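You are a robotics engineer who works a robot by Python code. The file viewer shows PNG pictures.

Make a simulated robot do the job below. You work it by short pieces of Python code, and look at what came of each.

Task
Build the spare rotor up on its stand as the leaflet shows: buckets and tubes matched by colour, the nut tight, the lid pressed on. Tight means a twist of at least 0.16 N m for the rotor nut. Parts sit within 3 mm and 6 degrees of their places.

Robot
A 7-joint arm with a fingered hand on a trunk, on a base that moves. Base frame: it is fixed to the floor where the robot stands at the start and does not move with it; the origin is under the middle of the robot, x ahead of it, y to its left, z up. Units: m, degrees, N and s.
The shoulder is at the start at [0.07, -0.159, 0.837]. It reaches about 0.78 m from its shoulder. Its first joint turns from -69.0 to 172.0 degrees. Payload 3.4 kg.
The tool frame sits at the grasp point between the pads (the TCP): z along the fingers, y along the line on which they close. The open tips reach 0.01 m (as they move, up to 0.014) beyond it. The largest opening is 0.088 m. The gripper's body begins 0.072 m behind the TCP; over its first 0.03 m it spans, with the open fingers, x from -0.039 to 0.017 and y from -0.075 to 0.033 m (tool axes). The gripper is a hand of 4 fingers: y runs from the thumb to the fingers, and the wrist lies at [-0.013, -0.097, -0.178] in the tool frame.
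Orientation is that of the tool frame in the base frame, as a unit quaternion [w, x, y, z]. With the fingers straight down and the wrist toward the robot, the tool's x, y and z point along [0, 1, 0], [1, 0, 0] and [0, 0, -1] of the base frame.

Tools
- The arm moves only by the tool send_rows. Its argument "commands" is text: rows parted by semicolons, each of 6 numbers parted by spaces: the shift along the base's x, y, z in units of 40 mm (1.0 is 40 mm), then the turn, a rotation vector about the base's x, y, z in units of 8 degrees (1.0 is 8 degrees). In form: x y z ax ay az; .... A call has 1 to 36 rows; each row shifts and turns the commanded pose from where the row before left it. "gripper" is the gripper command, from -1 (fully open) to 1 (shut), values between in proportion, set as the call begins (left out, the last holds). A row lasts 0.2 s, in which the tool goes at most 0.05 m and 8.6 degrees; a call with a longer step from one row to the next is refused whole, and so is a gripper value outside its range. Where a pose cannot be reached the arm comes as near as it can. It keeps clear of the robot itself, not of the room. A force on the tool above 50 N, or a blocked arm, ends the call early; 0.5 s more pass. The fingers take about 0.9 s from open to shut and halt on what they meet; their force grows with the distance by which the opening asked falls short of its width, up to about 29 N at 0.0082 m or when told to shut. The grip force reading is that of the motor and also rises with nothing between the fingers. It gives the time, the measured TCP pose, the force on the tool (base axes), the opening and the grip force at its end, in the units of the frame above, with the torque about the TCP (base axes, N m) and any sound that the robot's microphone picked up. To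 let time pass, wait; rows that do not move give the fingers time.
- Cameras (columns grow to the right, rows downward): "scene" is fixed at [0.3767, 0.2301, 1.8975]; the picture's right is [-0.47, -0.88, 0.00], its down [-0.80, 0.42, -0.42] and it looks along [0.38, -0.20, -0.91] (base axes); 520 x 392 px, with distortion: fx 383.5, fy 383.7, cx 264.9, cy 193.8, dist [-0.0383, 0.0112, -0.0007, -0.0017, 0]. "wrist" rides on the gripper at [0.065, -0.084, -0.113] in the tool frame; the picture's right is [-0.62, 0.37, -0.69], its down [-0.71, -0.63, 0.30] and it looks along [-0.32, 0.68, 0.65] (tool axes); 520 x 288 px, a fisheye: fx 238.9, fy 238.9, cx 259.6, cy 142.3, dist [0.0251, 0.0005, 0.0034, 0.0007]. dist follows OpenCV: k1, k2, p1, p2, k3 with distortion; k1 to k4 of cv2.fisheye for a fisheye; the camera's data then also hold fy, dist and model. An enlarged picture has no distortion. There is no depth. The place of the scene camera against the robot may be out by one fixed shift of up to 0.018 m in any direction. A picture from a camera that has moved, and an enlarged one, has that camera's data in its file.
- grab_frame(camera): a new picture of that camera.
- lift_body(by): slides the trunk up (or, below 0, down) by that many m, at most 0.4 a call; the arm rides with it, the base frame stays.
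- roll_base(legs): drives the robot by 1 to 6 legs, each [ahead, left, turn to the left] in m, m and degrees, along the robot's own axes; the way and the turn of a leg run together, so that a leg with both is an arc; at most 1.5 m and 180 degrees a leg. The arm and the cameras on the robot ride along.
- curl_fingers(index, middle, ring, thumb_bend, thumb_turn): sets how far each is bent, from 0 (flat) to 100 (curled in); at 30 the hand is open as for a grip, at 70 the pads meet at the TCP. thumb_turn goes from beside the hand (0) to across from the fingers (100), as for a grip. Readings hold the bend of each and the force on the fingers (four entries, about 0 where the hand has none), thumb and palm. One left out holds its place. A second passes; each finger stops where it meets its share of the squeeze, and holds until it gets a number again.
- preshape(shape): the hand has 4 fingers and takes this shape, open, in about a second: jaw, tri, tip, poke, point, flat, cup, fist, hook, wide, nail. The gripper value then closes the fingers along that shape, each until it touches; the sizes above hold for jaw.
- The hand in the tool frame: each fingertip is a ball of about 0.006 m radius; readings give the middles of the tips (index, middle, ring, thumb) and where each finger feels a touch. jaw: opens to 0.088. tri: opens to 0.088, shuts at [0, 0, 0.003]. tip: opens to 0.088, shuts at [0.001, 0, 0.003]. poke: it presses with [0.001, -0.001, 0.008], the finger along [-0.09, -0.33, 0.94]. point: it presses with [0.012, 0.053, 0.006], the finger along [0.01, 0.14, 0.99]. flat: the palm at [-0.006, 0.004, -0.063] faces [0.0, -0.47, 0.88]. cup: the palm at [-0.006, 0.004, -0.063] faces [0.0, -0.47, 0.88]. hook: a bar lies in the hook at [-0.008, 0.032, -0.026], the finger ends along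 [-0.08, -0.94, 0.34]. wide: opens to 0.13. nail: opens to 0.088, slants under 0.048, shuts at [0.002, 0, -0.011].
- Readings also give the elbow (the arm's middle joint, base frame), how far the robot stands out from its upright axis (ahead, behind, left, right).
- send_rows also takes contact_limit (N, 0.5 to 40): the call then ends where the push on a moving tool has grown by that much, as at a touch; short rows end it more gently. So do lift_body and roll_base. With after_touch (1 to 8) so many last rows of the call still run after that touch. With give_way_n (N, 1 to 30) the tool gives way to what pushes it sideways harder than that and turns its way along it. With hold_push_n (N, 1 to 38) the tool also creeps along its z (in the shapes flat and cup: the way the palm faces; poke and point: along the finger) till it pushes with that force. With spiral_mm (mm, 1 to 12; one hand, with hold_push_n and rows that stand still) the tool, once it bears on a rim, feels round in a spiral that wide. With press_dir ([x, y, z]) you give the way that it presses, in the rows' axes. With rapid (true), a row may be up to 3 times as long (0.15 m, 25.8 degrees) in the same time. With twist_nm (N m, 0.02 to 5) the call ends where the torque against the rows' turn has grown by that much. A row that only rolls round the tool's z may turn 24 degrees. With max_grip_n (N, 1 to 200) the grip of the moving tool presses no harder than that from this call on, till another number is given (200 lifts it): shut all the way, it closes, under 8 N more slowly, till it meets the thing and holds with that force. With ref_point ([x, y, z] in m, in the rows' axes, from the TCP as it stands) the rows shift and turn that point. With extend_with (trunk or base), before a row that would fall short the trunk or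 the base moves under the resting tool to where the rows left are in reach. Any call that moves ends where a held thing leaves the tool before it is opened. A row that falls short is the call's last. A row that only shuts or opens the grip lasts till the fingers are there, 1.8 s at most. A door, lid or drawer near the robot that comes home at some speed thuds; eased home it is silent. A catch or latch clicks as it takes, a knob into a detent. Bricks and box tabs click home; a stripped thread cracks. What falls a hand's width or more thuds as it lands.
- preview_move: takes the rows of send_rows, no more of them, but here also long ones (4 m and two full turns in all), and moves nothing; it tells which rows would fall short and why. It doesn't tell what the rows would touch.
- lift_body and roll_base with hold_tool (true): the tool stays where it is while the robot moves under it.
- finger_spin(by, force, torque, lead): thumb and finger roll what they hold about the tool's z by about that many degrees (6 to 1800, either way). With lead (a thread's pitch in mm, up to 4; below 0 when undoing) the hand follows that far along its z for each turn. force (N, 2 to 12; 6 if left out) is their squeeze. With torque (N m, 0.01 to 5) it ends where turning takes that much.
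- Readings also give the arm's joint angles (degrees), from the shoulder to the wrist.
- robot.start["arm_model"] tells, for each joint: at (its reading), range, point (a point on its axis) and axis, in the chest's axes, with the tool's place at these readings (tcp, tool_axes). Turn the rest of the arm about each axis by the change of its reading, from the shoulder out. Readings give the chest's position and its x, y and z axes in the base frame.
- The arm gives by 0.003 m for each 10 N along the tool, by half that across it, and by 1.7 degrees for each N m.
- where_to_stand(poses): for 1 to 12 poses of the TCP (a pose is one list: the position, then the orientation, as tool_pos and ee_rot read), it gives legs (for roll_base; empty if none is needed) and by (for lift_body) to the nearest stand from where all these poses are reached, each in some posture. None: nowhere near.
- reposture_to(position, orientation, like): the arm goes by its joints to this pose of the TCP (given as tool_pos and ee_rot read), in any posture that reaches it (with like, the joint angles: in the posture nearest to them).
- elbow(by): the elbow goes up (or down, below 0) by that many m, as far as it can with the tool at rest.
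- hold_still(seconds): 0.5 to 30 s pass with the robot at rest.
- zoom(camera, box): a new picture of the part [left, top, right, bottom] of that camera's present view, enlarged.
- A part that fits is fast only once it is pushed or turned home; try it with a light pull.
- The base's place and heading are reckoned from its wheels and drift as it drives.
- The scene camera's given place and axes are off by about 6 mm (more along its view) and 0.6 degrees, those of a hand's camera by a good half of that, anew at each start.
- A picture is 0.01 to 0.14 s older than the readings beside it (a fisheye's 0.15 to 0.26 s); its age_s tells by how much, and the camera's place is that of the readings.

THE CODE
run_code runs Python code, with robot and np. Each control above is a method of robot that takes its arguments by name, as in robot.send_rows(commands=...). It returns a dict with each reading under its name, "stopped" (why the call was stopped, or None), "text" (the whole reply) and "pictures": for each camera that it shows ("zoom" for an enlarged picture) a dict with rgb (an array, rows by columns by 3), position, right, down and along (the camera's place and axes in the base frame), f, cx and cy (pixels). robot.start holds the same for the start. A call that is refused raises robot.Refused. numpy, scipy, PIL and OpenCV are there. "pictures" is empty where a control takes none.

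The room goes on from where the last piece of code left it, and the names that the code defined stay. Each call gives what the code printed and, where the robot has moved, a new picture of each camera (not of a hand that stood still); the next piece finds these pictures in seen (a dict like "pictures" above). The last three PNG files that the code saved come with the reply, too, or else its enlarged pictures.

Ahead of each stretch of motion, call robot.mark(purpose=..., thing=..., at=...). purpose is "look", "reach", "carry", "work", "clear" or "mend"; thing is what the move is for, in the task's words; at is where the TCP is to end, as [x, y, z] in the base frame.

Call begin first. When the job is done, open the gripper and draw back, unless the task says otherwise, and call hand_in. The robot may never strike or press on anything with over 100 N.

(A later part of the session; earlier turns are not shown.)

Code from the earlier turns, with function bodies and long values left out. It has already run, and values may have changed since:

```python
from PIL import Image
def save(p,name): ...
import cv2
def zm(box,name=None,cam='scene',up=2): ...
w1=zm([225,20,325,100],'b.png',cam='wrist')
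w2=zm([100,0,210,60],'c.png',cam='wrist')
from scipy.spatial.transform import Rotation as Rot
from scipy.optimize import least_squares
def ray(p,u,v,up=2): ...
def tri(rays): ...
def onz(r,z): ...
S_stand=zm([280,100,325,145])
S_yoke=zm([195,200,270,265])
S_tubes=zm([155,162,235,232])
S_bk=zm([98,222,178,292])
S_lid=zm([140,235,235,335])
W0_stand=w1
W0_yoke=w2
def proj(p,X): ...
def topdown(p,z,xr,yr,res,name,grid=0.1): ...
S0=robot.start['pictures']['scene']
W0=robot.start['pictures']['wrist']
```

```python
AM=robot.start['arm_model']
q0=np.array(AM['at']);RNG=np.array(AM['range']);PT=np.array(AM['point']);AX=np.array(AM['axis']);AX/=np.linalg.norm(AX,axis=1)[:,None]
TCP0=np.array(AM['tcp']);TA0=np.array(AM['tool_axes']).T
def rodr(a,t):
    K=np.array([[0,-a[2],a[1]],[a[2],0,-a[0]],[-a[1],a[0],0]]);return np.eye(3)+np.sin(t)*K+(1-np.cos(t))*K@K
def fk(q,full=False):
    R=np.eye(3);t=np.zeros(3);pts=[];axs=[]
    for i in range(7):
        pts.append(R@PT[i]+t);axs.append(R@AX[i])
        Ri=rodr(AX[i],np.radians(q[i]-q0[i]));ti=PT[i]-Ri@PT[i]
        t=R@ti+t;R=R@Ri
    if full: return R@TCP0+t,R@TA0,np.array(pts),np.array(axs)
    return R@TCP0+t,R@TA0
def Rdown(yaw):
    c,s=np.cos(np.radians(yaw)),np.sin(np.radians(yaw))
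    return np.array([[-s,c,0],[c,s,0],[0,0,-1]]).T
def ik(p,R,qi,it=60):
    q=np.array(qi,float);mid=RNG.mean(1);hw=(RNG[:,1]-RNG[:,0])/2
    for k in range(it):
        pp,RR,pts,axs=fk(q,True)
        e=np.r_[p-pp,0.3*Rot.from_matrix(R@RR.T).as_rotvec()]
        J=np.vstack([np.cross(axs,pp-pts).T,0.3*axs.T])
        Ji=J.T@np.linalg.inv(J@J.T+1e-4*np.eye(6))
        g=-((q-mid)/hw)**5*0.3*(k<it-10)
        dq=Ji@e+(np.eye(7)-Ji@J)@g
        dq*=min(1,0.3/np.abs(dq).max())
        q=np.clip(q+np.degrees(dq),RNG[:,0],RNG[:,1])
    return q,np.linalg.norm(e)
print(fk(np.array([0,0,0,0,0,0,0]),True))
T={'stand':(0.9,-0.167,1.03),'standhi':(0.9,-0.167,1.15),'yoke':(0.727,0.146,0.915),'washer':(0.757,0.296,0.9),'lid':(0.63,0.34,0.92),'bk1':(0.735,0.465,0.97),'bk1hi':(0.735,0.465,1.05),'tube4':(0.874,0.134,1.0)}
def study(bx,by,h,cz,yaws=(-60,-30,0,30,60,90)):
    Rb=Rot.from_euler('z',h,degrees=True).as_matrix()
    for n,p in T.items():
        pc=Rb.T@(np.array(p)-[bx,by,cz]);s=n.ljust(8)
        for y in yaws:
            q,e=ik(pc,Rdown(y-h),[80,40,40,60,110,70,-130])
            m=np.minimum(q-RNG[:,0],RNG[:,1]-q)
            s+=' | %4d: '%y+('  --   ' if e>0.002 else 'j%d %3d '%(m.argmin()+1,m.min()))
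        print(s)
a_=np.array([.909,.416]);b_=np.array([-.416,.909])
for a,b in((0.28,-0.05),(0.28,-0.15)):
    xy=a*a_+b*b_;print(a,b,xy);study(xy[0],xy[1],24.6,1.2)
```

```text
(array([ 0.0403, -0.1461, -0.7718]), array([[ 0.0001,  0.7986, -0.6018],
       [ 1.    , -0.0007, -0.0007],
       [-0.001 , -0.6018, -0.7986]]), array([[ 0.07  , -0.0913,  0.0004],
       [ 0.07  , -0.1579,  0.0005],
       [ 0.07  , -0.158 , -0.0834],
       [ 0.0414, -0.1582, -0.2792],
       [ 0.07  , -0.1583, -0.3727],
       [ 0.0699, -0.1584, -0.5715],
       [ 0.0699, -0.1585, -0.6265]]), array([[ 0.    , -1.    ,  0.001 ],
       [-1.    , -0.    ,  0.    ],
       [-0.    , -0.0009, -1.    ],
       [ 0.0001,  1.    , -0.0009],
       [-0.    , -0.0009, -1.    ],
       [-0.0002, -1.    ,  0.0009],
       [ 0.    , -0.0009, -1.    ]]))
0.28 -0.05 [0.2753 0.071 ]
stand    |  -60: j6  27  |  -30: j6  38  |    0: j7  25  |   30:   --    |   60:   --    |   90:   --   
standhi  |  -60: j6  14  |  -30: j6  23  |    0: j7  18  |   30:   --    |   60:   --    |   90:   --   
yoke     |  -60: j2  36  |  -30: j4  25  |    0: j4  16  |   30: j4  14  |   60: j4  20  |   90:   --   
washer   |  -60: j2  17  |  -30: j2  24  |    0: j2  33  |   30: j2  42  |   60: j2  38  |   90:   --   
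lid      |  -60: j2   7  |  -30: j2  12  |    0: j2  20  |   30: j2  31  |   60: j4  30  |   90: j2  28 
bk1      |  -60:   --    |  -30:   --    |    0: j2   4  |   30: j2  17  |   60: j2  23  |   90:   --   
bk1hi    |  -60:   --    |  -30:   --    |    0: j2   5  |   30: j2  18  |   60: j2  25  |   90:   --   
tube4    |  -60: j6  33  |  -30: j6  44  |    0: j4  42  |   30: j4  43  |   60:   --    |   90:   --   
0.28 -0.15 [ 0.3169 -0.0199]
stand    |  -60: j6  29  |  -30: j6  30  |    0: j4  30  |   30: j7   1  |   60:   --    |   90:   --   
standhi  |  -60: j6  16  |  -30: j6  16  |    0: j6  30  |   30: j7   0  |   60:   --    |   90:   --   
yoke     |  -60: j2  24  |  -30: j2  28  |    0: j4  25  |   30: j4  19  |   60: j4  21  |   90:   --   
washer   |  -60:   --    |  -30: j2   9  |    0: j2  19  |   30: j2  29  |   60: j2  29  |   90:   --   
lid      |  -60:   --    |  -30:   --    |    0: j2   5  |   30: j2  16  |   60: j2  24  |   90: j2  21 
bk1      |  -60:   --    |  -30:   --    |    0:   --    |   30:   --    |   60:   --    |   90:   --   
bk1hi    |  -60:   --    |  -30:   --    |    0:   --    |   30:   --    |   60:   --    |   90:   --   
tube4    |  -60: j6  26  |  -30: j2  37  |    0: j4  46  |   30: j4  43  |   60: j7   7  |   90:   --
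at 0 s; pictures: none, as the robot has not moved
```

```python
z=zm([72,128,137,193])
im=Image.fromarray(z['rgb']).resize((1560,1176),Image.LANCZOS).rotate(-38,Image.BICUBIC).crop((250,250,1450,950));im.save('a.png')
k=[onz(ray(S_stand,*uv),1.005) for uv in [(446,372),(508,405),(581,323)]]
print(k,np.linalg.norm(k[1]-k[0]),np.linalg.norm(k[2]-k[1]),np.degrees(np.arctan2(*(k[2]-k[1])[1::-1])),np.degrees(np.arctan2(*(k[0]-k[1])[1::-1])))
def size(p,a,b,z): return round(1000*np.linalg.norm(onz(ray(p,*a),z)-onz(ray(p,*b),z)),1)
print('hub',size(S_yoke,(416,381),(587,381),.923),'hole',size(S_yoke,(481,381),(522,381),.923),'ring',size(S_yoke,(440,617),(603,617),.903),size(S_yoke,(472,617),(571,617),.903))
print('washer',size(S_bk,(914,309),(1031,309),.897),size(S_bk,(953,309),(991,309),.897),'nut',size(S_bk,(692,508),(811,508),.912),size(S_bk,(732,508),(770,508),.912))
print('bucket',size(S_bk,(493,245),(619,245),.98),size(S_bk,(517,245),(594,245),.98))
print('cap',size(S_tubes,(493,252),(571,252),1.005),'stud',size(S_stand,(506,230),(556,230),1.03),'post',size(S_stand,(410,400),(604,400),.993))
print('lid',size(S_lid,(266,515),(697,515),.9),size(S_lid,(421,490),(508,490),.925))
for a,b in((0.24,-0.05),):
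    xy=a*a_+b*b_;print(a,b,xy);study(xy[0],xy[1],24.6,1.2,yaws=(-45,-30,-15,0,15,30,45,60))
    Rb=Rot.from_euler('z',24.6,degrees=True).as_matrix()
    for n,p in T.items():
        print(n,ik(Rb.T@(np.array(p)-[*xy,1.2]),Rdown(-24.6),[80,40,40,60,110,70,-130])[0].round())
```

```text
[array([ 0.9017, -0.1559,  1.005 ]), array([ 0.8914, -0.1616,  1.005 ]), array([ 0.8998, -0.1803,  1.005 ])] 0.011791950128891877 0.02054420581513083 -65.85722413495382 28.539383592118437
hub 38.2 hole 9.1 ring 36.3 22.0
washer 28.5 9.3 nut 28.0 8.9
bucket 28.3 17.3
cap 18.2 stud 8.0 post 32.0
lid 141.3 27.9
0.24 -0.05 [0.239  0.0544]
stand    |  -45: j6  38  |  -30: j6  44  |  -15: j7  46  |    0: j7  25  |   15: j7   1  |   30:   --    |   45:   --    |   60:   --   
standhi  |  -45: j6  25  |  -30: j6  29  |  -15: j6  35  |    0: j7  18  |   15:   --    |   30:   --    |   45:   --    |   60:   --   
yoke     |  -45: j2  38  |  -30: j4  34  |  -15: j4  29  |    0: j4  25  |   15: j4  23  |   30: j4  23  |   45: j4  25  |   60: j4  29 
washer   |  -45: j2  17  |  -30: j2  22  |  -15: j2  27  |    0: j2  32  |   15: j2  36  |   30: j2  39  |   45: j2  38  |   60: j2  28 
lid      |  -45: j2   9  |  -30: j2  12  |  -15: j2  16  |    0: j2  21  |   15: j2  26  |   30: j2  31  |   45: j2  35  |   60: j2  35 
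bk1      |  -45:   --    |  -30:   --    |  -15:   --    |    0:   --    |   15: j2   4  |   30: j2  11  |   45: j2  15  |   60: j7  13 
bk1hi    |  -45:   --    |  -30:   --    |  -15:   --    |    0:   --    |   15: j2   5  |   30: j2  12  |   45: j2  16  |   60: j7  11 
tube4    |  -45: j6  38  |  -30: j6  45  |  -15: j6  52  |    0: j1  53  |   15: j1  53  |   30: j7  36  |   45: j7   7  |   60:   --   
stand [ 117.   85.   62.   88.   73.   57. -146.]
standhi [ 124.   80.   74.   82.   77.   74. -154.]
yoke [116.  33.  38. 118.  52.  62. -56.]
washer [100.  10.  53.  83.  64.  64. -69.]
lid [102.  -1.  59.  94.  67.  78. -54.]
bk1 [  85.  -23.   76.   13.   64.   72. -103.]
bk1hi [  96.  -23.   77.   15.   71.   78. -107.]
tube4 [116.  38.  47.  89.  72.  55. -96.]
at 0 s; pictures: a.png
```

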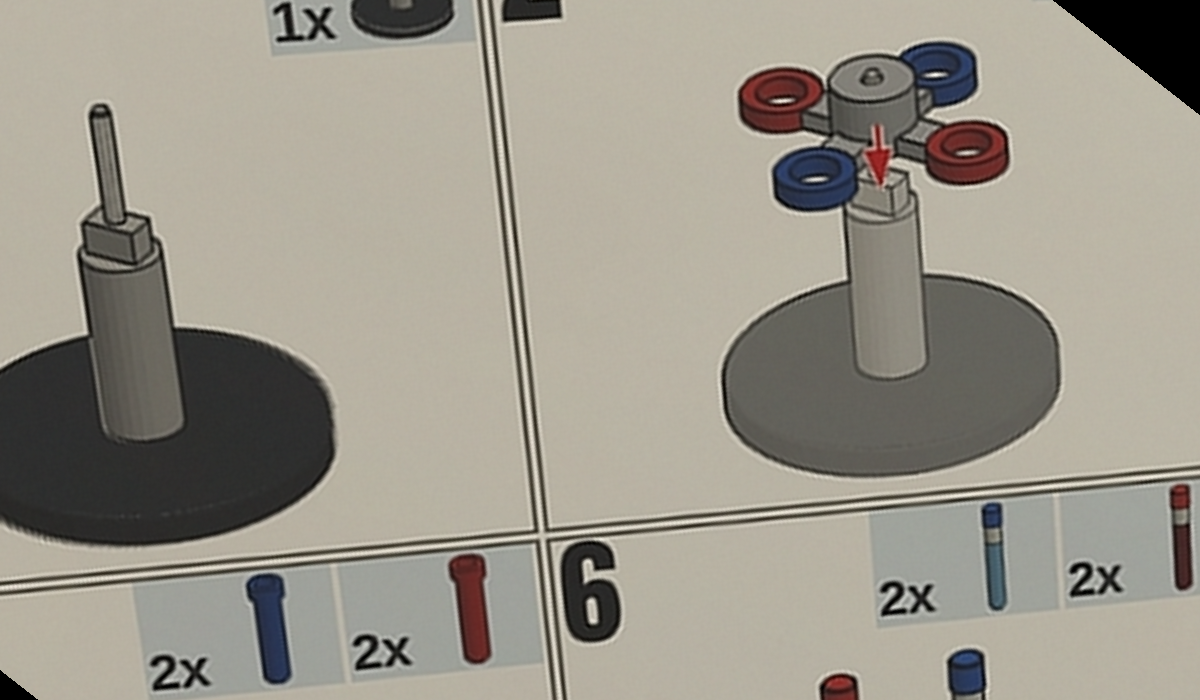

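```python
T={'stand':(0.9,-0.167,1.03),'standhi':(0.9,-0.167,1.12),'ringfar':(0.943,-0.146,1.02),'ringr':(0.92,-0.21,1.02),'ringr_hi':(0.92,-0.21,1.12),'yoke':(0.727,0.146,0.915),'washer':(0.757,0.296,0.9),'lid':(0.63,0.34,0.92),'bk1':(0.745,0.465,0.97),'bk1hi':(0.745,0.465,1.05),'tube4':(0.874,0.134,1.0)}
for a,b,h,cz in ((0.25,-0.03,24.6,1.19),(0.25,-0.05,32,1.19),(0.25,-0.05,32,1.12)):
    xy=a*a_+b*b_;print(a,b,h,cz,xy);study(xy[0],xy[1],h,cz,yaws=(-75,-60,-45,-30,-15,0,15,30,45))
```

```text
0.25 -0.03 24.6 1.19 [0.2397 0.0767]
stand    |  -75: j6  34  |  -60: j6  34  |  -45: j6  36  |  -30: j6  43  |  -15: j7  41  |    0: j7  20  |   15:   --    |   30:   --    |   45:   --   
standhi  |  -75: j6  27  |  -60: j6  24  |  -45: j6  26  |  -30: j6  31  |  -15: j7  34  |    0: j7  15  |   15:   --    |   30:   --    |   45:   --   
ringfar  |  -75: j6  36  |  -60: j6  42  |  -45: j6  46  |  -30: j1  49  |  -15: j7  42  |    0: j7  19  |   15:   --    |   30:   --    |   45:   --   
ringr    |  -75: j6  37  |  -60: j6  39  |  -45: j6  43  |  -30: j6  50  |  -15: j7  32  |    0: j7   9  |   15:   --    |   30:   --    |   45:   --   
ringr_hi |  -75: j6  29  |  -60: j6  29  |  -45: j6  31  |  -30: j6  36  |  -15: j7  25  |    0: j7   5  |   15:   --    |   30:   --    |   45:   --   
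yoke     |  -75: j6  33  |  -60: j6  38  |  -45: j4  36  |  -30: j4  30  |  -15: j4  25  |    0: j4  21  |   15: j4  20  |   30: j4  20  |   45: j4  22 
washer   |  -75: j2  12  |  -60: j2  17  |  -45: j2  21  |  -30: j2  26  |  -15: j2  30  |    0: j2  35  |   15: j2  40  |   30: j2  43  |   45: j2  42 
lid      |  -75: j2   8  |  -60: j2  10  |  -45: j2  12  |  -30: j2  15  |  -15: j2  19  |    0: j2  24  |   15: j2  29  |   30: j4  35  |   45: j4  33 
bk1      |  -75:   --    |  -60:   --    |  -45:   --    |  -30:   --    |  -15:   --    |    0: j2   3  |   15: j2  11  |   30: j2  17  |   45: j2  21 
bk1hi    |  -75:   --    |  -60:   --    |  -45:   --    |  -30:   --    |  -15:   --    |    0: j2   3  |   15: j2  12  |   30: j2  18  |   45: j2  22 
tube4    |  -75: j6  24  |  -60: j6  32  |  -45: j6  39  |  -30: j6  45  |  -15: j1  51  |    0: j4  51  |   15: j4  51  |   30: j7  32  |   45: j7   4 
0.25 -0.05 32 1.19 [0.248  0.0585]
stand    |  -75: j6  23  |  -60: j6  22  |  -45: j6  28  |  -30: j6  36  |  -15: j7  41  |    0: j7  21  |   15:   --    |   30:   --    |   45:   --   
standhi  |  -75: j6  15  |  -60: j6  12  |  -45: j6  17  |  -30: j6  24  |  -15: j6  31  |    0: j7  16  |   15:   --    |   30:   --    |   45:   --   
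ringfar  |  -75: j6  34  |  -60: j6  35  |  -45: j6  37  |  -30: j6  43  |  -15: j7  42  |    0: j7  21  |   15:   --    |   30:   --    |   45:   --   
ringr    |  -75: j6  28  |  -60: j6  28  |  -45: j6  35  |  -30: j6  43  |  -15: j7  33  |    0: j7  11  |   15:   --    |   30:   --    |   45:   --   
ringr_hi |  -75: j6  17  |  -60: j6  17  |  -45: j6  22  |  -30: j6  29  |  -15: j7  25  |    0: j7   7  |   15:   --    |   30:   --    |   45:   --   
yoke     |  -75: j6  34  |  -60: j4  38  |  -45: j4  32  |  -30: j4  26  |  -15: j4  21  |    0: j4  17  |   15: j4  16  |   30: j4  16  |   45: j4  18 
washer   |  -75: j6  18  |  -60: j2  23  |  -45: j2  27  |  -30: j2  31  |  -15: j2  35  |    0: j2  40  |   15: j2  45  |   30: j4  44  |   45: j4  45 
lid      |  -75: j2  14  |  -60: j2  15  |  -45: j2  17  |  -30: j2  19  |  -15: j2  23  |    0: j2  27  |   15: j2  33  |   30: j4  32  |   45: j4  30 
bk1      |  -75:   --    |  -60:   --    |  -45:   --    |  -30:   --    |  -15:   --    |    0: j2  12  |   15: j2  19  |   30: j2  24  |   45: j2  28 
bk1hi    |  -75:   --    |  -60:   --    |  -45:   --    |  -30:   --    |  -15:   --    |    0: j2  12  |   15: j2  19  |   30: j2  25  |   45: j2  29 
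tube4    |  -75: j6  26  |  -60: j6  33  |  -45: j6  39  |  -30: j6  43  |  -15: j1  47  |    0: j4  45  |   15: j4  45  |   30: j7  37  |   45: j7  10 
0.25 -0.05 32 1.12 [0.248  0.0585]
stand    |  -75: j6  16  |  -60: j6  13  |  -45: j6  19  |  -30: j6  27  |  -15: j6  34  |    0: j7  17  |   15:   --    |   30:   --    |   45:   --   
standhi  |  -75: j1  13  |  -60: j6   7  |  -45: j6  11  |  -30: j6  16  |  -15: j6  22  |    0: j7  12  |   15:   --    |   30:   --    |   45:   --   
ringfar  |  -75: j6  29  |  -60: j6  27  |  -45: j6  28  |  -30: j6  34  |  -15: j7  36  |    0: j7  17  |   15:   --    |   30:   --    |   45:   --   
ringr    |  -75: j6  19  |  -60: j6  20  |  -45: j6  25  |  -30: j6  33  |  -15: j7  27  |    0: j7   8  |   15:   --    |   30:   --    |   45:   --   
ringr_hi |  -75: j6  17  |  -60: j6  12  |  -45: j6  16  |  -30: j6  21  |  -15: j7  20  |    0: j7   3  |   15:   --    |   30:   --    |   45:   --   
yoke     |  -75: j6  29  |  -60: j6  33  |  -45: j4  29  |  -30: j4  23  |  -15: j4  18  |    0: j4  14  |   15: j4  12  |   30: j4  12  |   45: j4  14 
washer   |  -75: j6  15  |  -60: j6  22  |  -45: j2  28  |  -30: j2  32  |  -15: j2  37  |    0: j2  43  |   15: j4  42  |   30: j4  40  |   45: j4  41 
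lid      |  -75: j6  11  |  -60: j2  16  |  -45: j2  18  |  -30: j2  21  |  -15: j2  25  |    0: j2  30  |   15: j4  33  |   30: j4  29  |   45: j4  27 
bk1      |  -75:   --    |  -60:   --    |  -45:   --    |  -30:   --    |  -15:   --    |    0: j2  12  |   15: j2  20  |   30: j2  25  |   45: j2  29 
bk1hi    |  -75:   --    |  -60:   --    |  -45:   --    |  -30:   --    |  -15:   --    |    0: j2   9  |   15: j2  18  |   30: j2  24  |   45: j2  28 
tube4    |  -75: j6  21  |  -60: j6  28  |  -45: j6  33  |  -30: j6  36  |  -15: j6  40  |    0: j6  45  |   15: j4  46  |   30: j7  30  |   45: j7   7
at 0 s; pictures: none, as the robot has not moved
```

```python
LOG=[]
def show(r,keys=('stopped','time_s','tool_pos','ee_rot','force','wrist_torque','finger_gap','grip_force','finger forces','joint angles')):
    global last
    last=r;LOG.append({k:v for k,v in r.items() if k!='pictures'})
    print('; '.join(f'{k}={r.get(k)}' for k in keys))
    return r
robot.mark(purpose='reach',thing='rotor',at=[0.636,0.07,1.19])
r=show(robot.roll_base(legs=[[0.25,0,28]]));print(r['text'])
r=show(robot.lift_body(by=0.355,hold_tool=True));print(r['text'])
```

```text
stopped=None; time_s=2.1; tool_pos=[0.6406, 0.0654, 1.1945]; ee_rot=[-0.001, 0.518, 0.855, 0.001]; force=[-0.5, -0.6, -0.3]; wrist_torque=[-0.01, -0.04, -0.02]; finger_gap=0.0877; grip_force=0.0; finger forces=[0.0, 0.1, 0.0, 0.0, 0.0, 0.0]; joint angles=[169.4, 16.4, 56.2, 30.9, 127.5, 115.1, -169.2]
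time_s: 2.1
tool_pos: [0.6406, 0.0654, 1.1945]
ee_rot: [-0.001, 0.518, 0.855, 0.001]
force: [-0.5, -0.6, -0.3]
wrist_torque: [-0.01, -0.04, -0.02]
finger_gap: 0.0877
grip_force: 0.0
shape: jaw
bend: [30.0, 30.0, 30.0, 30.0, 97.0]
finger forces: [0.0, 0.1, 0.0, 0.0, 0.0, 0.0]
fingertips: [[0.0056, 0.0487, 0.0016], [-0.0093, 0.0496, 0.0027], [-0.0226, 0.0504, 0.0002], [0.0003, -0.0499, 0.0005]]
joint angles: [169.4, 16.4, 56.2, 30.9, 127.5, 115.1, -169.2]
elbow: [0.4586, -0.0707, 1.1091]
trunk travel left (down, up): [-0.459, 0.381]
robot x, y, heading: [0.2419, 0.0604, 27.6]
stands out: [0.419, 0.245, 0.262, 0.284]
chest position: [0.244, 0.0583, 0.8364]
chest axes: [[0.8864, 0.4629, -0.0004], [-0.4629, 0.8864, 0.001], [0.0008, -0.0007, 1.0]]
stopped=None; time_s=7.8; tool_pos=[0.6404, 0.0652, 1.1943]; ee_rot=[-0.001, 0.518, 0.855, 0.001]; force=[0.0, -0.4, 0.3]; wrist_torque=[-0.02, 0.0, 0.0]; finger_gap=0.0877; grip_force=0.0; finger forces=[0.0, 0.0, 0.0, 0.1, 0.0, 0.0]; joint angles=[163.6, 75.9, 58.3, 137.5, 98.7, 86.6, -121.1]
time_s: 7.8
tool_pos: [0.6404, 0.0652, 1.1943]
ee_rot: [-0.001, 0.518, 0.855, 0.001]
force: [0.0, -0.4, 0.3]
wrist_torque: [-0.02, 0.0, 0.0]
finger_gap: 0.0877
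grip_force: 0.0
shape: jaw
bend: [30.0, 30.0, 30.0, 30.0, 97.0]
finger forces: [0.0, 0.0, 0.0, 0.1, 0.0, 0.0]
fingertips: [[0.0056, 0.0487, 0.0016], [-0.0093, 0.0496, 0.0027], [-0.0226, 0.0504, 0.0002], [0.0003, -0.0499, 0.0005]]
joint angles: [163.6, 75.9, 58.3, 137.5, 98.7, 86.6, -121.1]
elbow: [0.538, -0.2652, 1.2745]
trunk travel left (down, up): [-0.814, 0.026]
robot x, y, heading: [0.242, 0.0605, 27.6]
stands out: [0.419, 0.245, 0.262, 0.493]
chest position: [0.2446, 0.0574, 1.191]
chest axes: [[0.8864, 0.4628, 0.0001], [-0.4628, 0.8864, 0.0014], [0.0006, -0.0013, 1.0]]
at 8 s; pictures: scene, wrist
```

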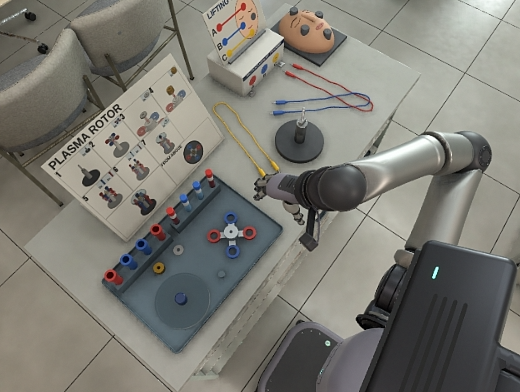

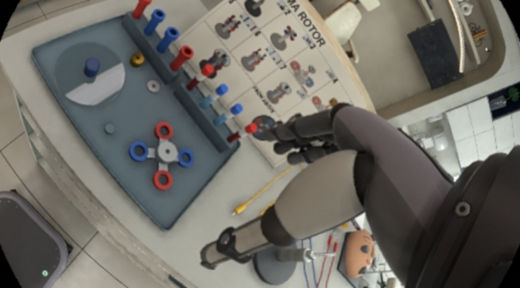

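```python
from scipy import ndimage as ndi
def Rq(q): return Rot.from_quat([q[1],q[2],q[3],q[0]]).as_matrix()
def Rc(p):
    M=np.array([p['right'],p['down'],p['along']]).T;U,_,Vt=np.linalg.svd(M);return U@Vt
W1=seen['wrist']
for p,r in ((W0,robot.start),(W1,last)):
    R=Rq(r['ee_rot']);print(R.T@(p['position']-np.array(r['tool_pos'])),(R.T@Rc(p)).T.ravel())
def zoom_at(cam,full,X,rad,minpx=None):
    # enlarged picture round the point X (nominal frame of that camera)
    X=np.array(X,float);c=proj(full,X)[0]
    d=np.linalg.norm(X-full['position']);h=max(rad/d*full['f'],minpx or 20)
    H,W=full['rgb'].shape[:2]
    if not(0<c[0]<W and 0<c[1]<H): return None
    box=[max(0,c[0]-h),max(0,c[1]-h),min(W,c[0]+h),min(H,c[1]+h)]
    return robot.zoom(camera=cam,box=[int(round(b)) for b in box])['pictures']['zoom']
def mosaic(ims,name,cols=3,size=520):
    ims=[i['rgb'] if isinstance(i,dict) else i for i in ims if i is not None]
    rows=(len(ims)+cols-1)//cols;M=np.zeros((rows*size,cols*size,3),np.uint8)
    for k,i in enumerate(ims):
        s=size/max(i.shape[:2]);i=cv2.resize(i,None,fx=s,fy=s,interpolation=cv2.INTER_CUBIC if s>1 else cv2.INTER_AREA)[:size,:size]
        M[k//cols*size:k//cols*size+i.shape[0],k%cols*size:k%cols*size+i.shape[1]]=i
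    Image.fromarray(M).save(name)
G={'yoke':((0.727,0.146,0.91),.08),'washer':((0.757,0.296,0.9),.035),'nut':((0.733,0.362,0.91),.035),'lid':((0.63,0.34,0.91),.085),'stand':((0.9,-0.167,1.02),.06),'standb':((0.9,-0.167,0.93),.11),
'bkA':((0.755,0.44,0.96),.07),'bkB':((0.79,0.345,0.96),.07),'tuA':((0.83,0.25,0.98),.07),'tuB':((0.865,0.16,0.98),.07)}
V1={k:zoom_at('wrist',W1,*g) for k,g in G.items()}
mosaic(list(V1.values())[:6],'a.png');mosaic(list(V1.values())[6:],'b.png',2)
print({k:v and (v['f'],v['rgb'].shape) for k,v in V1.items()})
```

```text
[ 0.0662 -0.082  -0.1112] [-0.6193  0.3691 -0.693  -0.7153 -0.6292  0.3041 -0.3238  0.684   0.6537]
[ 0.0659 -0.0848 -0.1085] [-0.6202  0.369  -0.6922 -0.7136 -0.6319  0.3025 -0.3257  0.6816  0.6552]
{'yoke': (1162.5, (520, 520, 3)), 'washer': (1939.9, (520, 520, 3)), 'nut': (1939.9, (520, 520, 3)), 'lid': (671.2, (520, 520, 3)), 'stand': (1640.7, (520, 520, 3)), 'standb': (1173.6, (520, 520, 3)), 'bkA': (1273.2, (520, 520, 3)), 'bkB': (1326.2, (520, 520, 3)), 'tuA': (1496.7, (520, 520, 3)), 'tuB': (1662.7, (520, 520, 3))}
at 8 s; pictures: a.png, b.png
```

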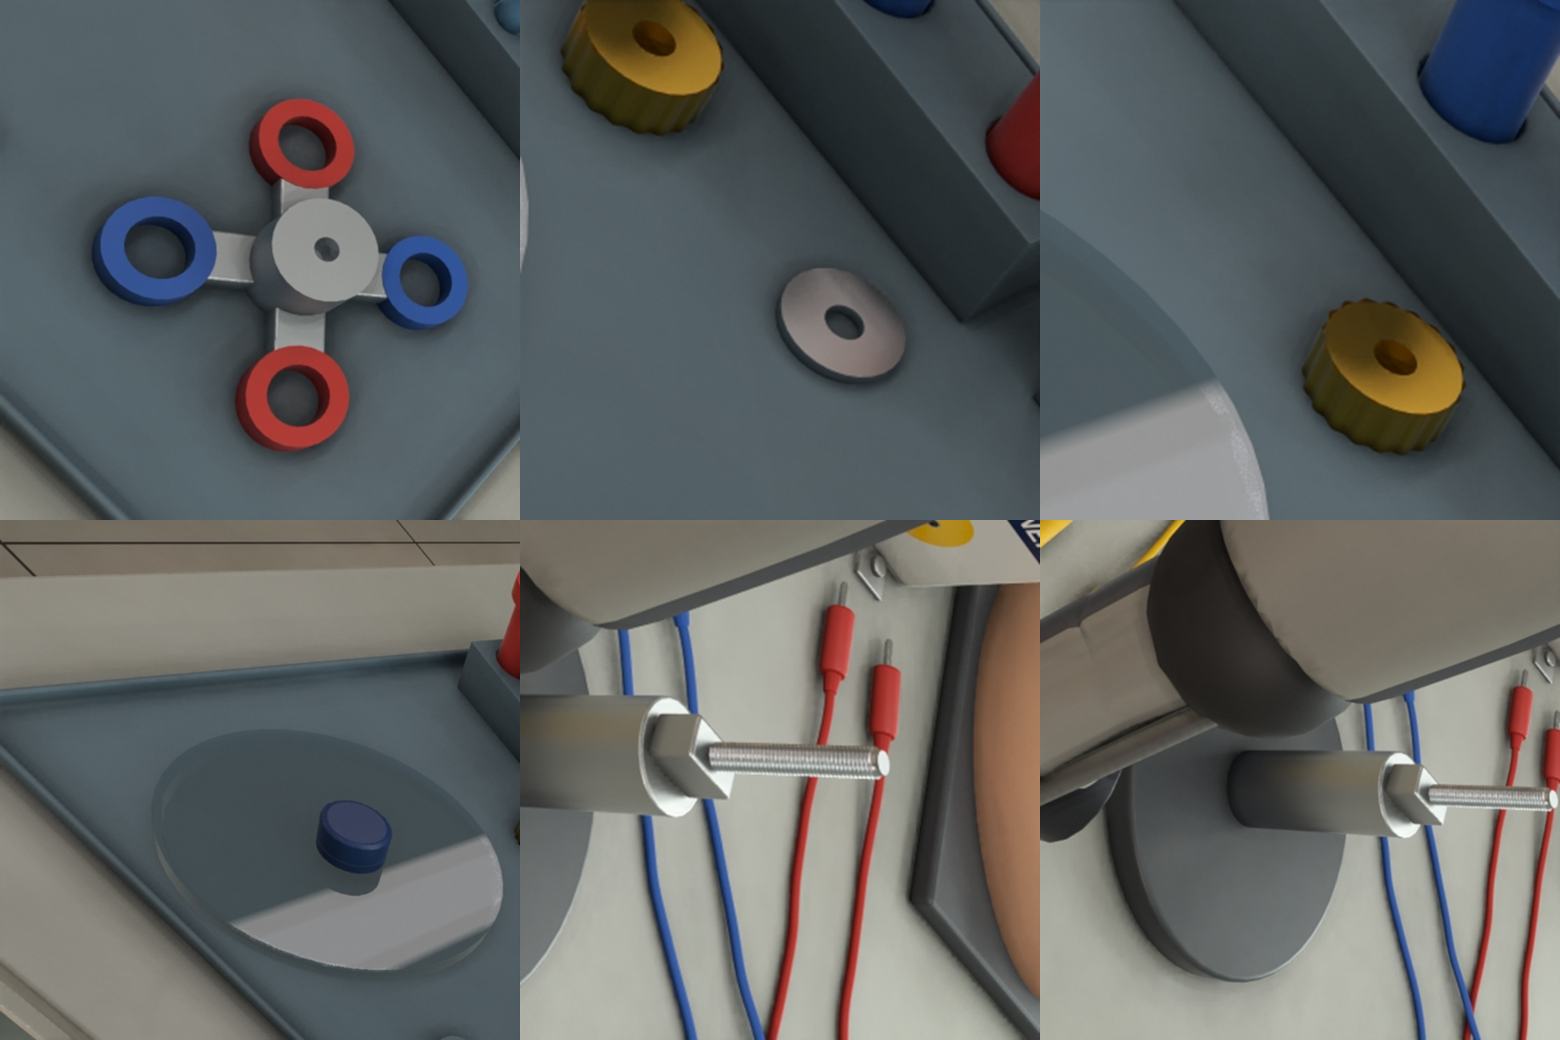

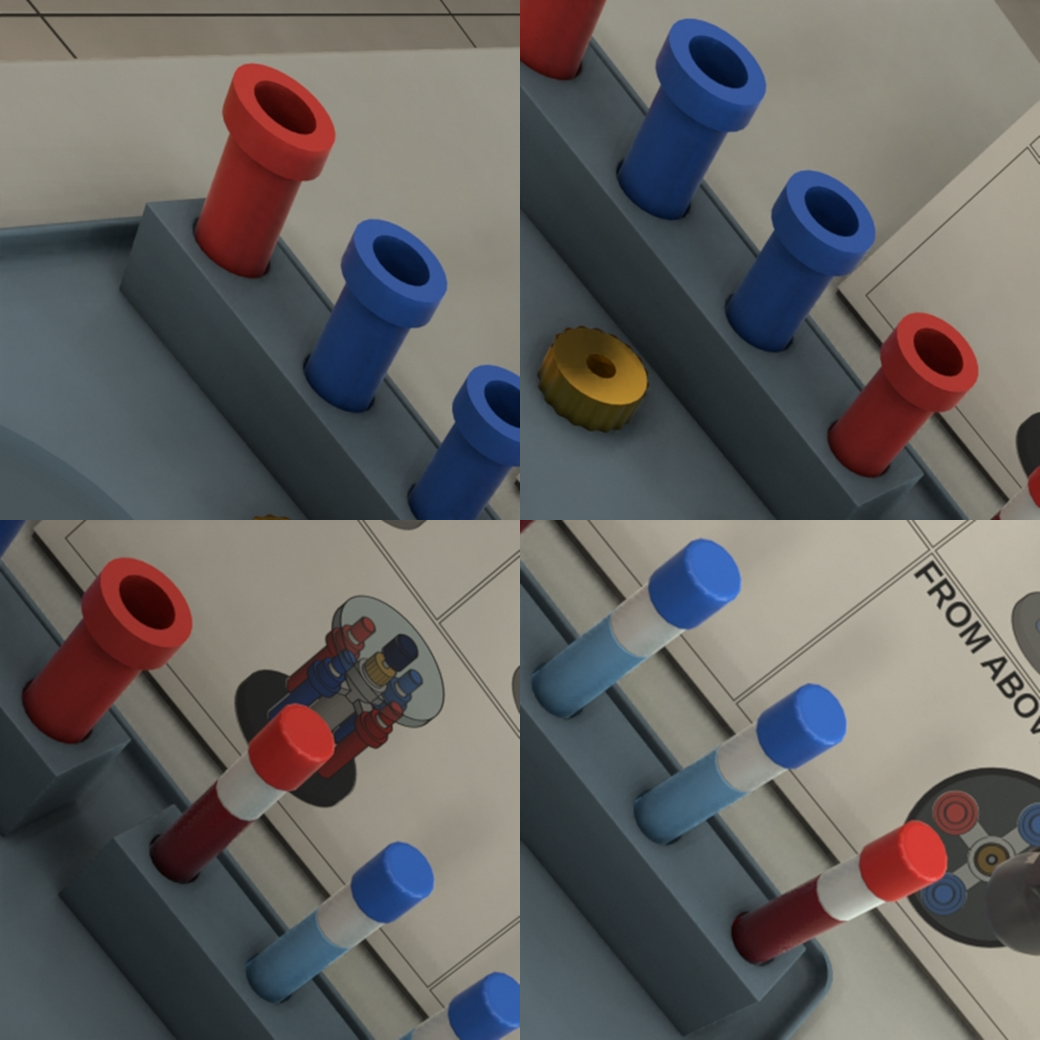

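```python
g=robot.grab_frame(camera='wrist');print(g['text']);print(g.keys())
p=g['pictures']['wrist'];print(p['position'],W1['position'],V1['yoke']['position'],p['along'],W1['along'])
def fk_world(r):
    pp,RR=fk(np.array(r['joint angles']));C=np.array(r['chest axes']).T
    return C@pp+np.array(r['chest position']),C@RR
for r in [robot.start]+LOG:
    pp,RR=fk_world(r);print(pp-np.array(r['tool_pos']),np.degrees(Rot.from_matrix(RR@Rq(r['ee_rot']).T).as_rotvec()))
pv=robot.preview_move(commands='0 0 -1 0 0 0');print(pv['text']);print(pv.keys())
```

```text
taken
dict_keys(['stopped', 'text', 'taken', 'pictures'])
[0.5348 0.0841 1.3029] [0.5348 0.0841 1.3029] [0.5348 0.0841 1.3029] [ 0.7545  0.0287 -0.6556] [ 0.7545  0.0287 -0.6556]
[-0.001   0.0014  0.0008] [-0.213   0.0363  0.0653]
[-0.0013  0.0011 -0.0018] [-0.0008  0.0254  0.0222]
[-0.0005  0.001  -0.0025] [-0.1865  0.0204  0.027 ]
every row is in reach
fingertips at the last pose, as now bent (base frame): [[0.68, 0.093, 1.151], [0.687, 0.081, 1.15], [0.694, 0.069, 1.153], [0.595, 0.043, 1.152]]
dict_keys(['stopped', 'text', 'every row is in reach', 'fingertips at the last pose, as now bent (base frame)', 'pictures'])
at 8 s; pictures: scene, wrist
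```

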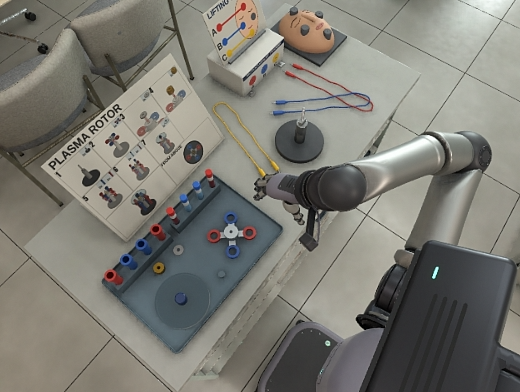

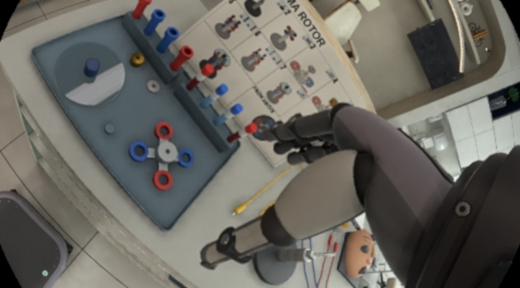

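```python
for p,r in ((W0,robot.start),(W1,last)):
    pp,R=fk_world(r);print(R.T@(p['position']-pp),(R.T@Rc(p)).T.ravel())
    print(r['tool_pos'],r['ee_rot'],r['chest position'],r['robot x, y, heading'],r['trunk travel left (down, up)'],r['elbow'])
    pp,RR,pts,axs=fk(np.array(r['joint angles']),True);C=np.array(r['chest axes']).T;print(C@pts[3]+r['chest position'])
print(seen['scene']['position'],seen['scene']['along'],S0['position'],S0['along'])
```

```text
[ 0.0645 -0.081  -0.1107] [-0.6223  0.3679 -0.6909 -0.7134 -0.6298  0.3072 -0.3222  0.6841  0.6544]
[0.3541, -0.1773, 1.1924] [-0.001, 0.707, 0.707, 0.001] [-0.0012, -0.0006, 0.8368] [-0.0013, 0.0026, 0.2] [-0.459, 0.381] [0.1421, -0.2128, 1.1059]
[ 0.1355 -0.2137  1.1046]
[ 0.0645 -0.0849 -0.111 ] [-0.6222  0.3675 -0.6912 -0.7124 -0.6316  0.3056 -0.3242  0.6826  0.6549]
[0.6404, 0.0652, 1.1943] [-0.001, 0.518, 0.855, 0.001] [0.2446, 0.0574, 1.191] [0.242, 0.0605, 27.6] [-0.814, 0.026] [0.538, -0.2652, 1.2745]
[ 0.5382 -0.2668  1.2749]
[0.3767 0.2302 1.8975] [ 0.3751 -0.1994 -0.9053] [0.3767 0.2301 1.8975] [ 0.3751 -0.1994 -0.9053]
at 8 s; pictures: none, as the robot has not moved
```

```python
def samp(p,X,img=None):
    sh=X.shape[:-1];uv=proj(p,X.reshape(-1,3))
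    img=p['rgb'].astype(np.float32) if img is None else img
    H,W=img.shape[:2];ok=(uv[:,0]>1)&(uv[:,0]<W-2)&(uv[:,1]>1)&(uv[:,1]<H-2)
    v=np.stack([ndi.map_coordinates(img[...,c],[uv[:,1],uv[:,0]],order=1,mode='nearest') for c in range(3)],-1)
    return v.reshape(*sh,3),ok.reshape(sh)
def fitc(p,X0,r0,search=0.0,band=0.0008,Rp=None,n=120,arcs=None,fixr=False):
    # fit a circle in the plane through X0 (axes Rp, default level); returns centre, radius, share of inliers, rms
    Rp=np.eye(3) if Rp is None else Rp;X0=np.array(X0,float)
    img=cv2.GaussianBlur(np.sqrt(p['rgb'].astype(np.float32)+4),(0,0),0.8)
    th=np.linspace(0,2*np.pi,n,endpoint=False)
    if arcs is not None:
        d=np.degrees(th);th=th[np.any([((d-a)%360)<=((b-a)%360) for a,b in arcs],0)]
    D=np.stack([np.cos(th),np.sin(th)],1);E=Rp[:,:2]
    px=np.linalg.norm(X0-p['position'])/p['f'];c=np.zeros(2);r=r0
    if search>0:
        st=max(px*0.7,0.0001);h=int((search+r0*1.1)/st)+6;g=np.arange(-h,h+1)*st
        P,ok=samp(p,X0+np.stack(np.meshgrid(g,g,indexing='ij'),-1)@E.T,img)
        P=cv2.GaussianBlur(P.astype(np.float32),(0,0),1.2);gx=np.gradient(P,axis=0);gy=np.gradient(P,axis=1)
        m=int(search/st);best=(-1,)
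        for rr in r0*np.array([.96,.98,1,1.02,1.04]):
            S=np.zeros((2*m+1,2*m+1))
            for d in D:
                i,j=np.round(h+rr*d/st).astype(int)
                S+=np.sqrt(np.linalg.norm(gx[i-m:i+m+1,j-m:j+m+1]*d[0]+gy[i-m:i+m+1,j-m:j+m+1]*d[1],axis=-1))
            k=np.unravel_index(S.argmax(),S.shape)
            if S.max()>best[0]: best=(S.max(),(np.array(k)-m)*st,rr)
        c,r=best[1],best[2]
        if fixr: r=r0
    for it,b in enumerate((band,band*.7,band*.5)):
        b=max(b,1.5*px);s=np.linspace(-b,b,41)
        V,ok=samp(p,X0+(c+(r+s)[None,:,None]*D[:,None,:])@E.T,img)
        Gm=np.linalg.norm(np.gradient(ndi.gaussian_filter1d(V,1.5,axis=1,mode='nearest'),axis=1),axis=-1)
        k=Gm.argmax(1);good=(k>1)&(k<39)&ok.all(1);kk=np.clip(k,1,39);i=np.arange(len(k))
        a0,a1,a2=Gm[i,kk-1],Gm[i,kk],Gm[i,kk+1];off=.5*(a0-a2)/np.minimum(a0-2*a1+a2,-1e-9)
        pts=(c+(r+s[kk]+np.clip(off,-1,1)*(s[1]-s[0]))[:,None]*D)[good]
        if len(pts)<12: return None
        w=np.clip(a1[good]/np.median(a1[good]),0,1)
        o=least_squares(lambda x:w*(np.linalg.norm(pts-x[:2],axis=1)-(r0 if fixr else x[2]))/px,[*c,r],loss='cauchy',f_scale=.4,x_scale=px)
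        c,r=o.x[:2],(r0 if fixr else o.x[2])
    res=np.abs(np.linalg.norm(pts-c,axis=1)-r)/px;inl=res<1
    return dict(c=X0+E@c,r=r,inl=inl.sum()/len(th),rms=np.sqrt((res[inl]**2).mean()) if inl.any() else 9,Rp=Rp,pic=p,pts=X0+pts[inl]@E.T)
def crop_fit(f,label='',size=260,mar=1.7):
    p=f['pic'];th=np.linspace(0,2*np.pi,48)
    uv=proj(p,f['c']+f['r']*np.stack([np.cos(th),np.sin(th)],1)@f['Rp'][:,:2].T);c=proj(p,f['c'])[0]
    h=np.abs(uv-c).max()*mar;s=size/(2*h)
    im=cv2.warpAffine(p['rgb'],np.array([[s,0,size/2-s*c[0]],[0,s,size/2-s*c[1]]]),(size,size),flags=cv2.INTER_CUBIC)
    for u in (uv-c)*s+size/2: cv2.circle(im,tuple(np.round(u*8).astype(int)),6,(0,255,0),-1,cv2.LINE_AA,3)
    cv2.putText(im,'%s %.2f %.2f'%(label,f['inl'],f['r']*1e3),(2,12),0,.42,(255,255,0),1);return im
LM0={'hub':(.923,.019),'rR':(.903,.018),'bB':(.903,.018),'rL':(.903,.018),'bT':(.903,.018),'washer':(.897,.014),'nut':(.91,.0042),'stud':(1.056,.003),'post':(.993,.016),
'b1':(.97,.0086),'b2':(.97,.0086),'b3':(.97,.0086),'b4':(.97,.0086),'t1':(1.0,.0085),'t2':(1.0,.0085),'t3':(1.0,.0085),'t4':(1.0,.0085),'knob':(.93,.012)}
picks={'S':[(S_yoke,2,{'hub':(501,381),'rR':(721,392),'bB':(521,617),'rL':(296,430),'bT':(497,214)}),(S_bk,2,{'washer':(972,309),'nut':(751,508),'b1':(207,594),'b2':(385,416),'b3':(555,245),'b4':(721,79)}),(S_tubes,2,{'t1':(239,542),'t2':(386,395),'t3':(532,251),'t4':(670,111)}),(S_stand,2,{'stud':(543,139),'post':(507,398)}),(S_lid,2,{'knob':(464,490)})],
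'W0':[(W0_yoke,2,{'hub':(565,278),'rR':(606,463),'bB':(387,291),'rL':(476,188),'bT':(680,358),'t4':(984,68)}),(W0_stand,2,{'stud':(697,328)})],
'W1':[(V1['yoke'],1,{'hub':(326,249),'rR':(296,395),'bB':(159,248),'rL':(305,141),'bT':(426,279)}),(V1['washer'],1,{'washer':(324,322)}),(V1['nut'],1,{'nut':(356,357)}),(V1['lid'],1,{'knob':(356,303)}),(V1['stand'],1,{'stud':(363,244),'post':(160,236)}),(V1['bkA'],1,{'b1':(284,107),'b2':(400,258)}),(V1['bkB'],1,{'b3':(310,211),'b4':(418,352)}),(V1['tuA'],1,{'t1':(305,214),'t2':(405,353)}),(V1['tuB'],1,{'t3':(298,194),'t4':(400,332)})]}
OBS={};ims=[]
for v,L in picks.items():
    for p,up,d in L:
        for n,uv in d.items():
            f=fitc(p,onz(ray(p,*uv,up=up),LM0[n][0]),LM0[n][1],search=0.001)
            if f: OBS[v,n]=f;ims.append(crop_fit(f,v+n))
            else: print('fail',v,n)
mosaic(ims[:24],'a.png',6,260);mosaic(ims[24:],'b.png',6,260)
```

```text
at 8 s; pictures: a.png, b.png
```

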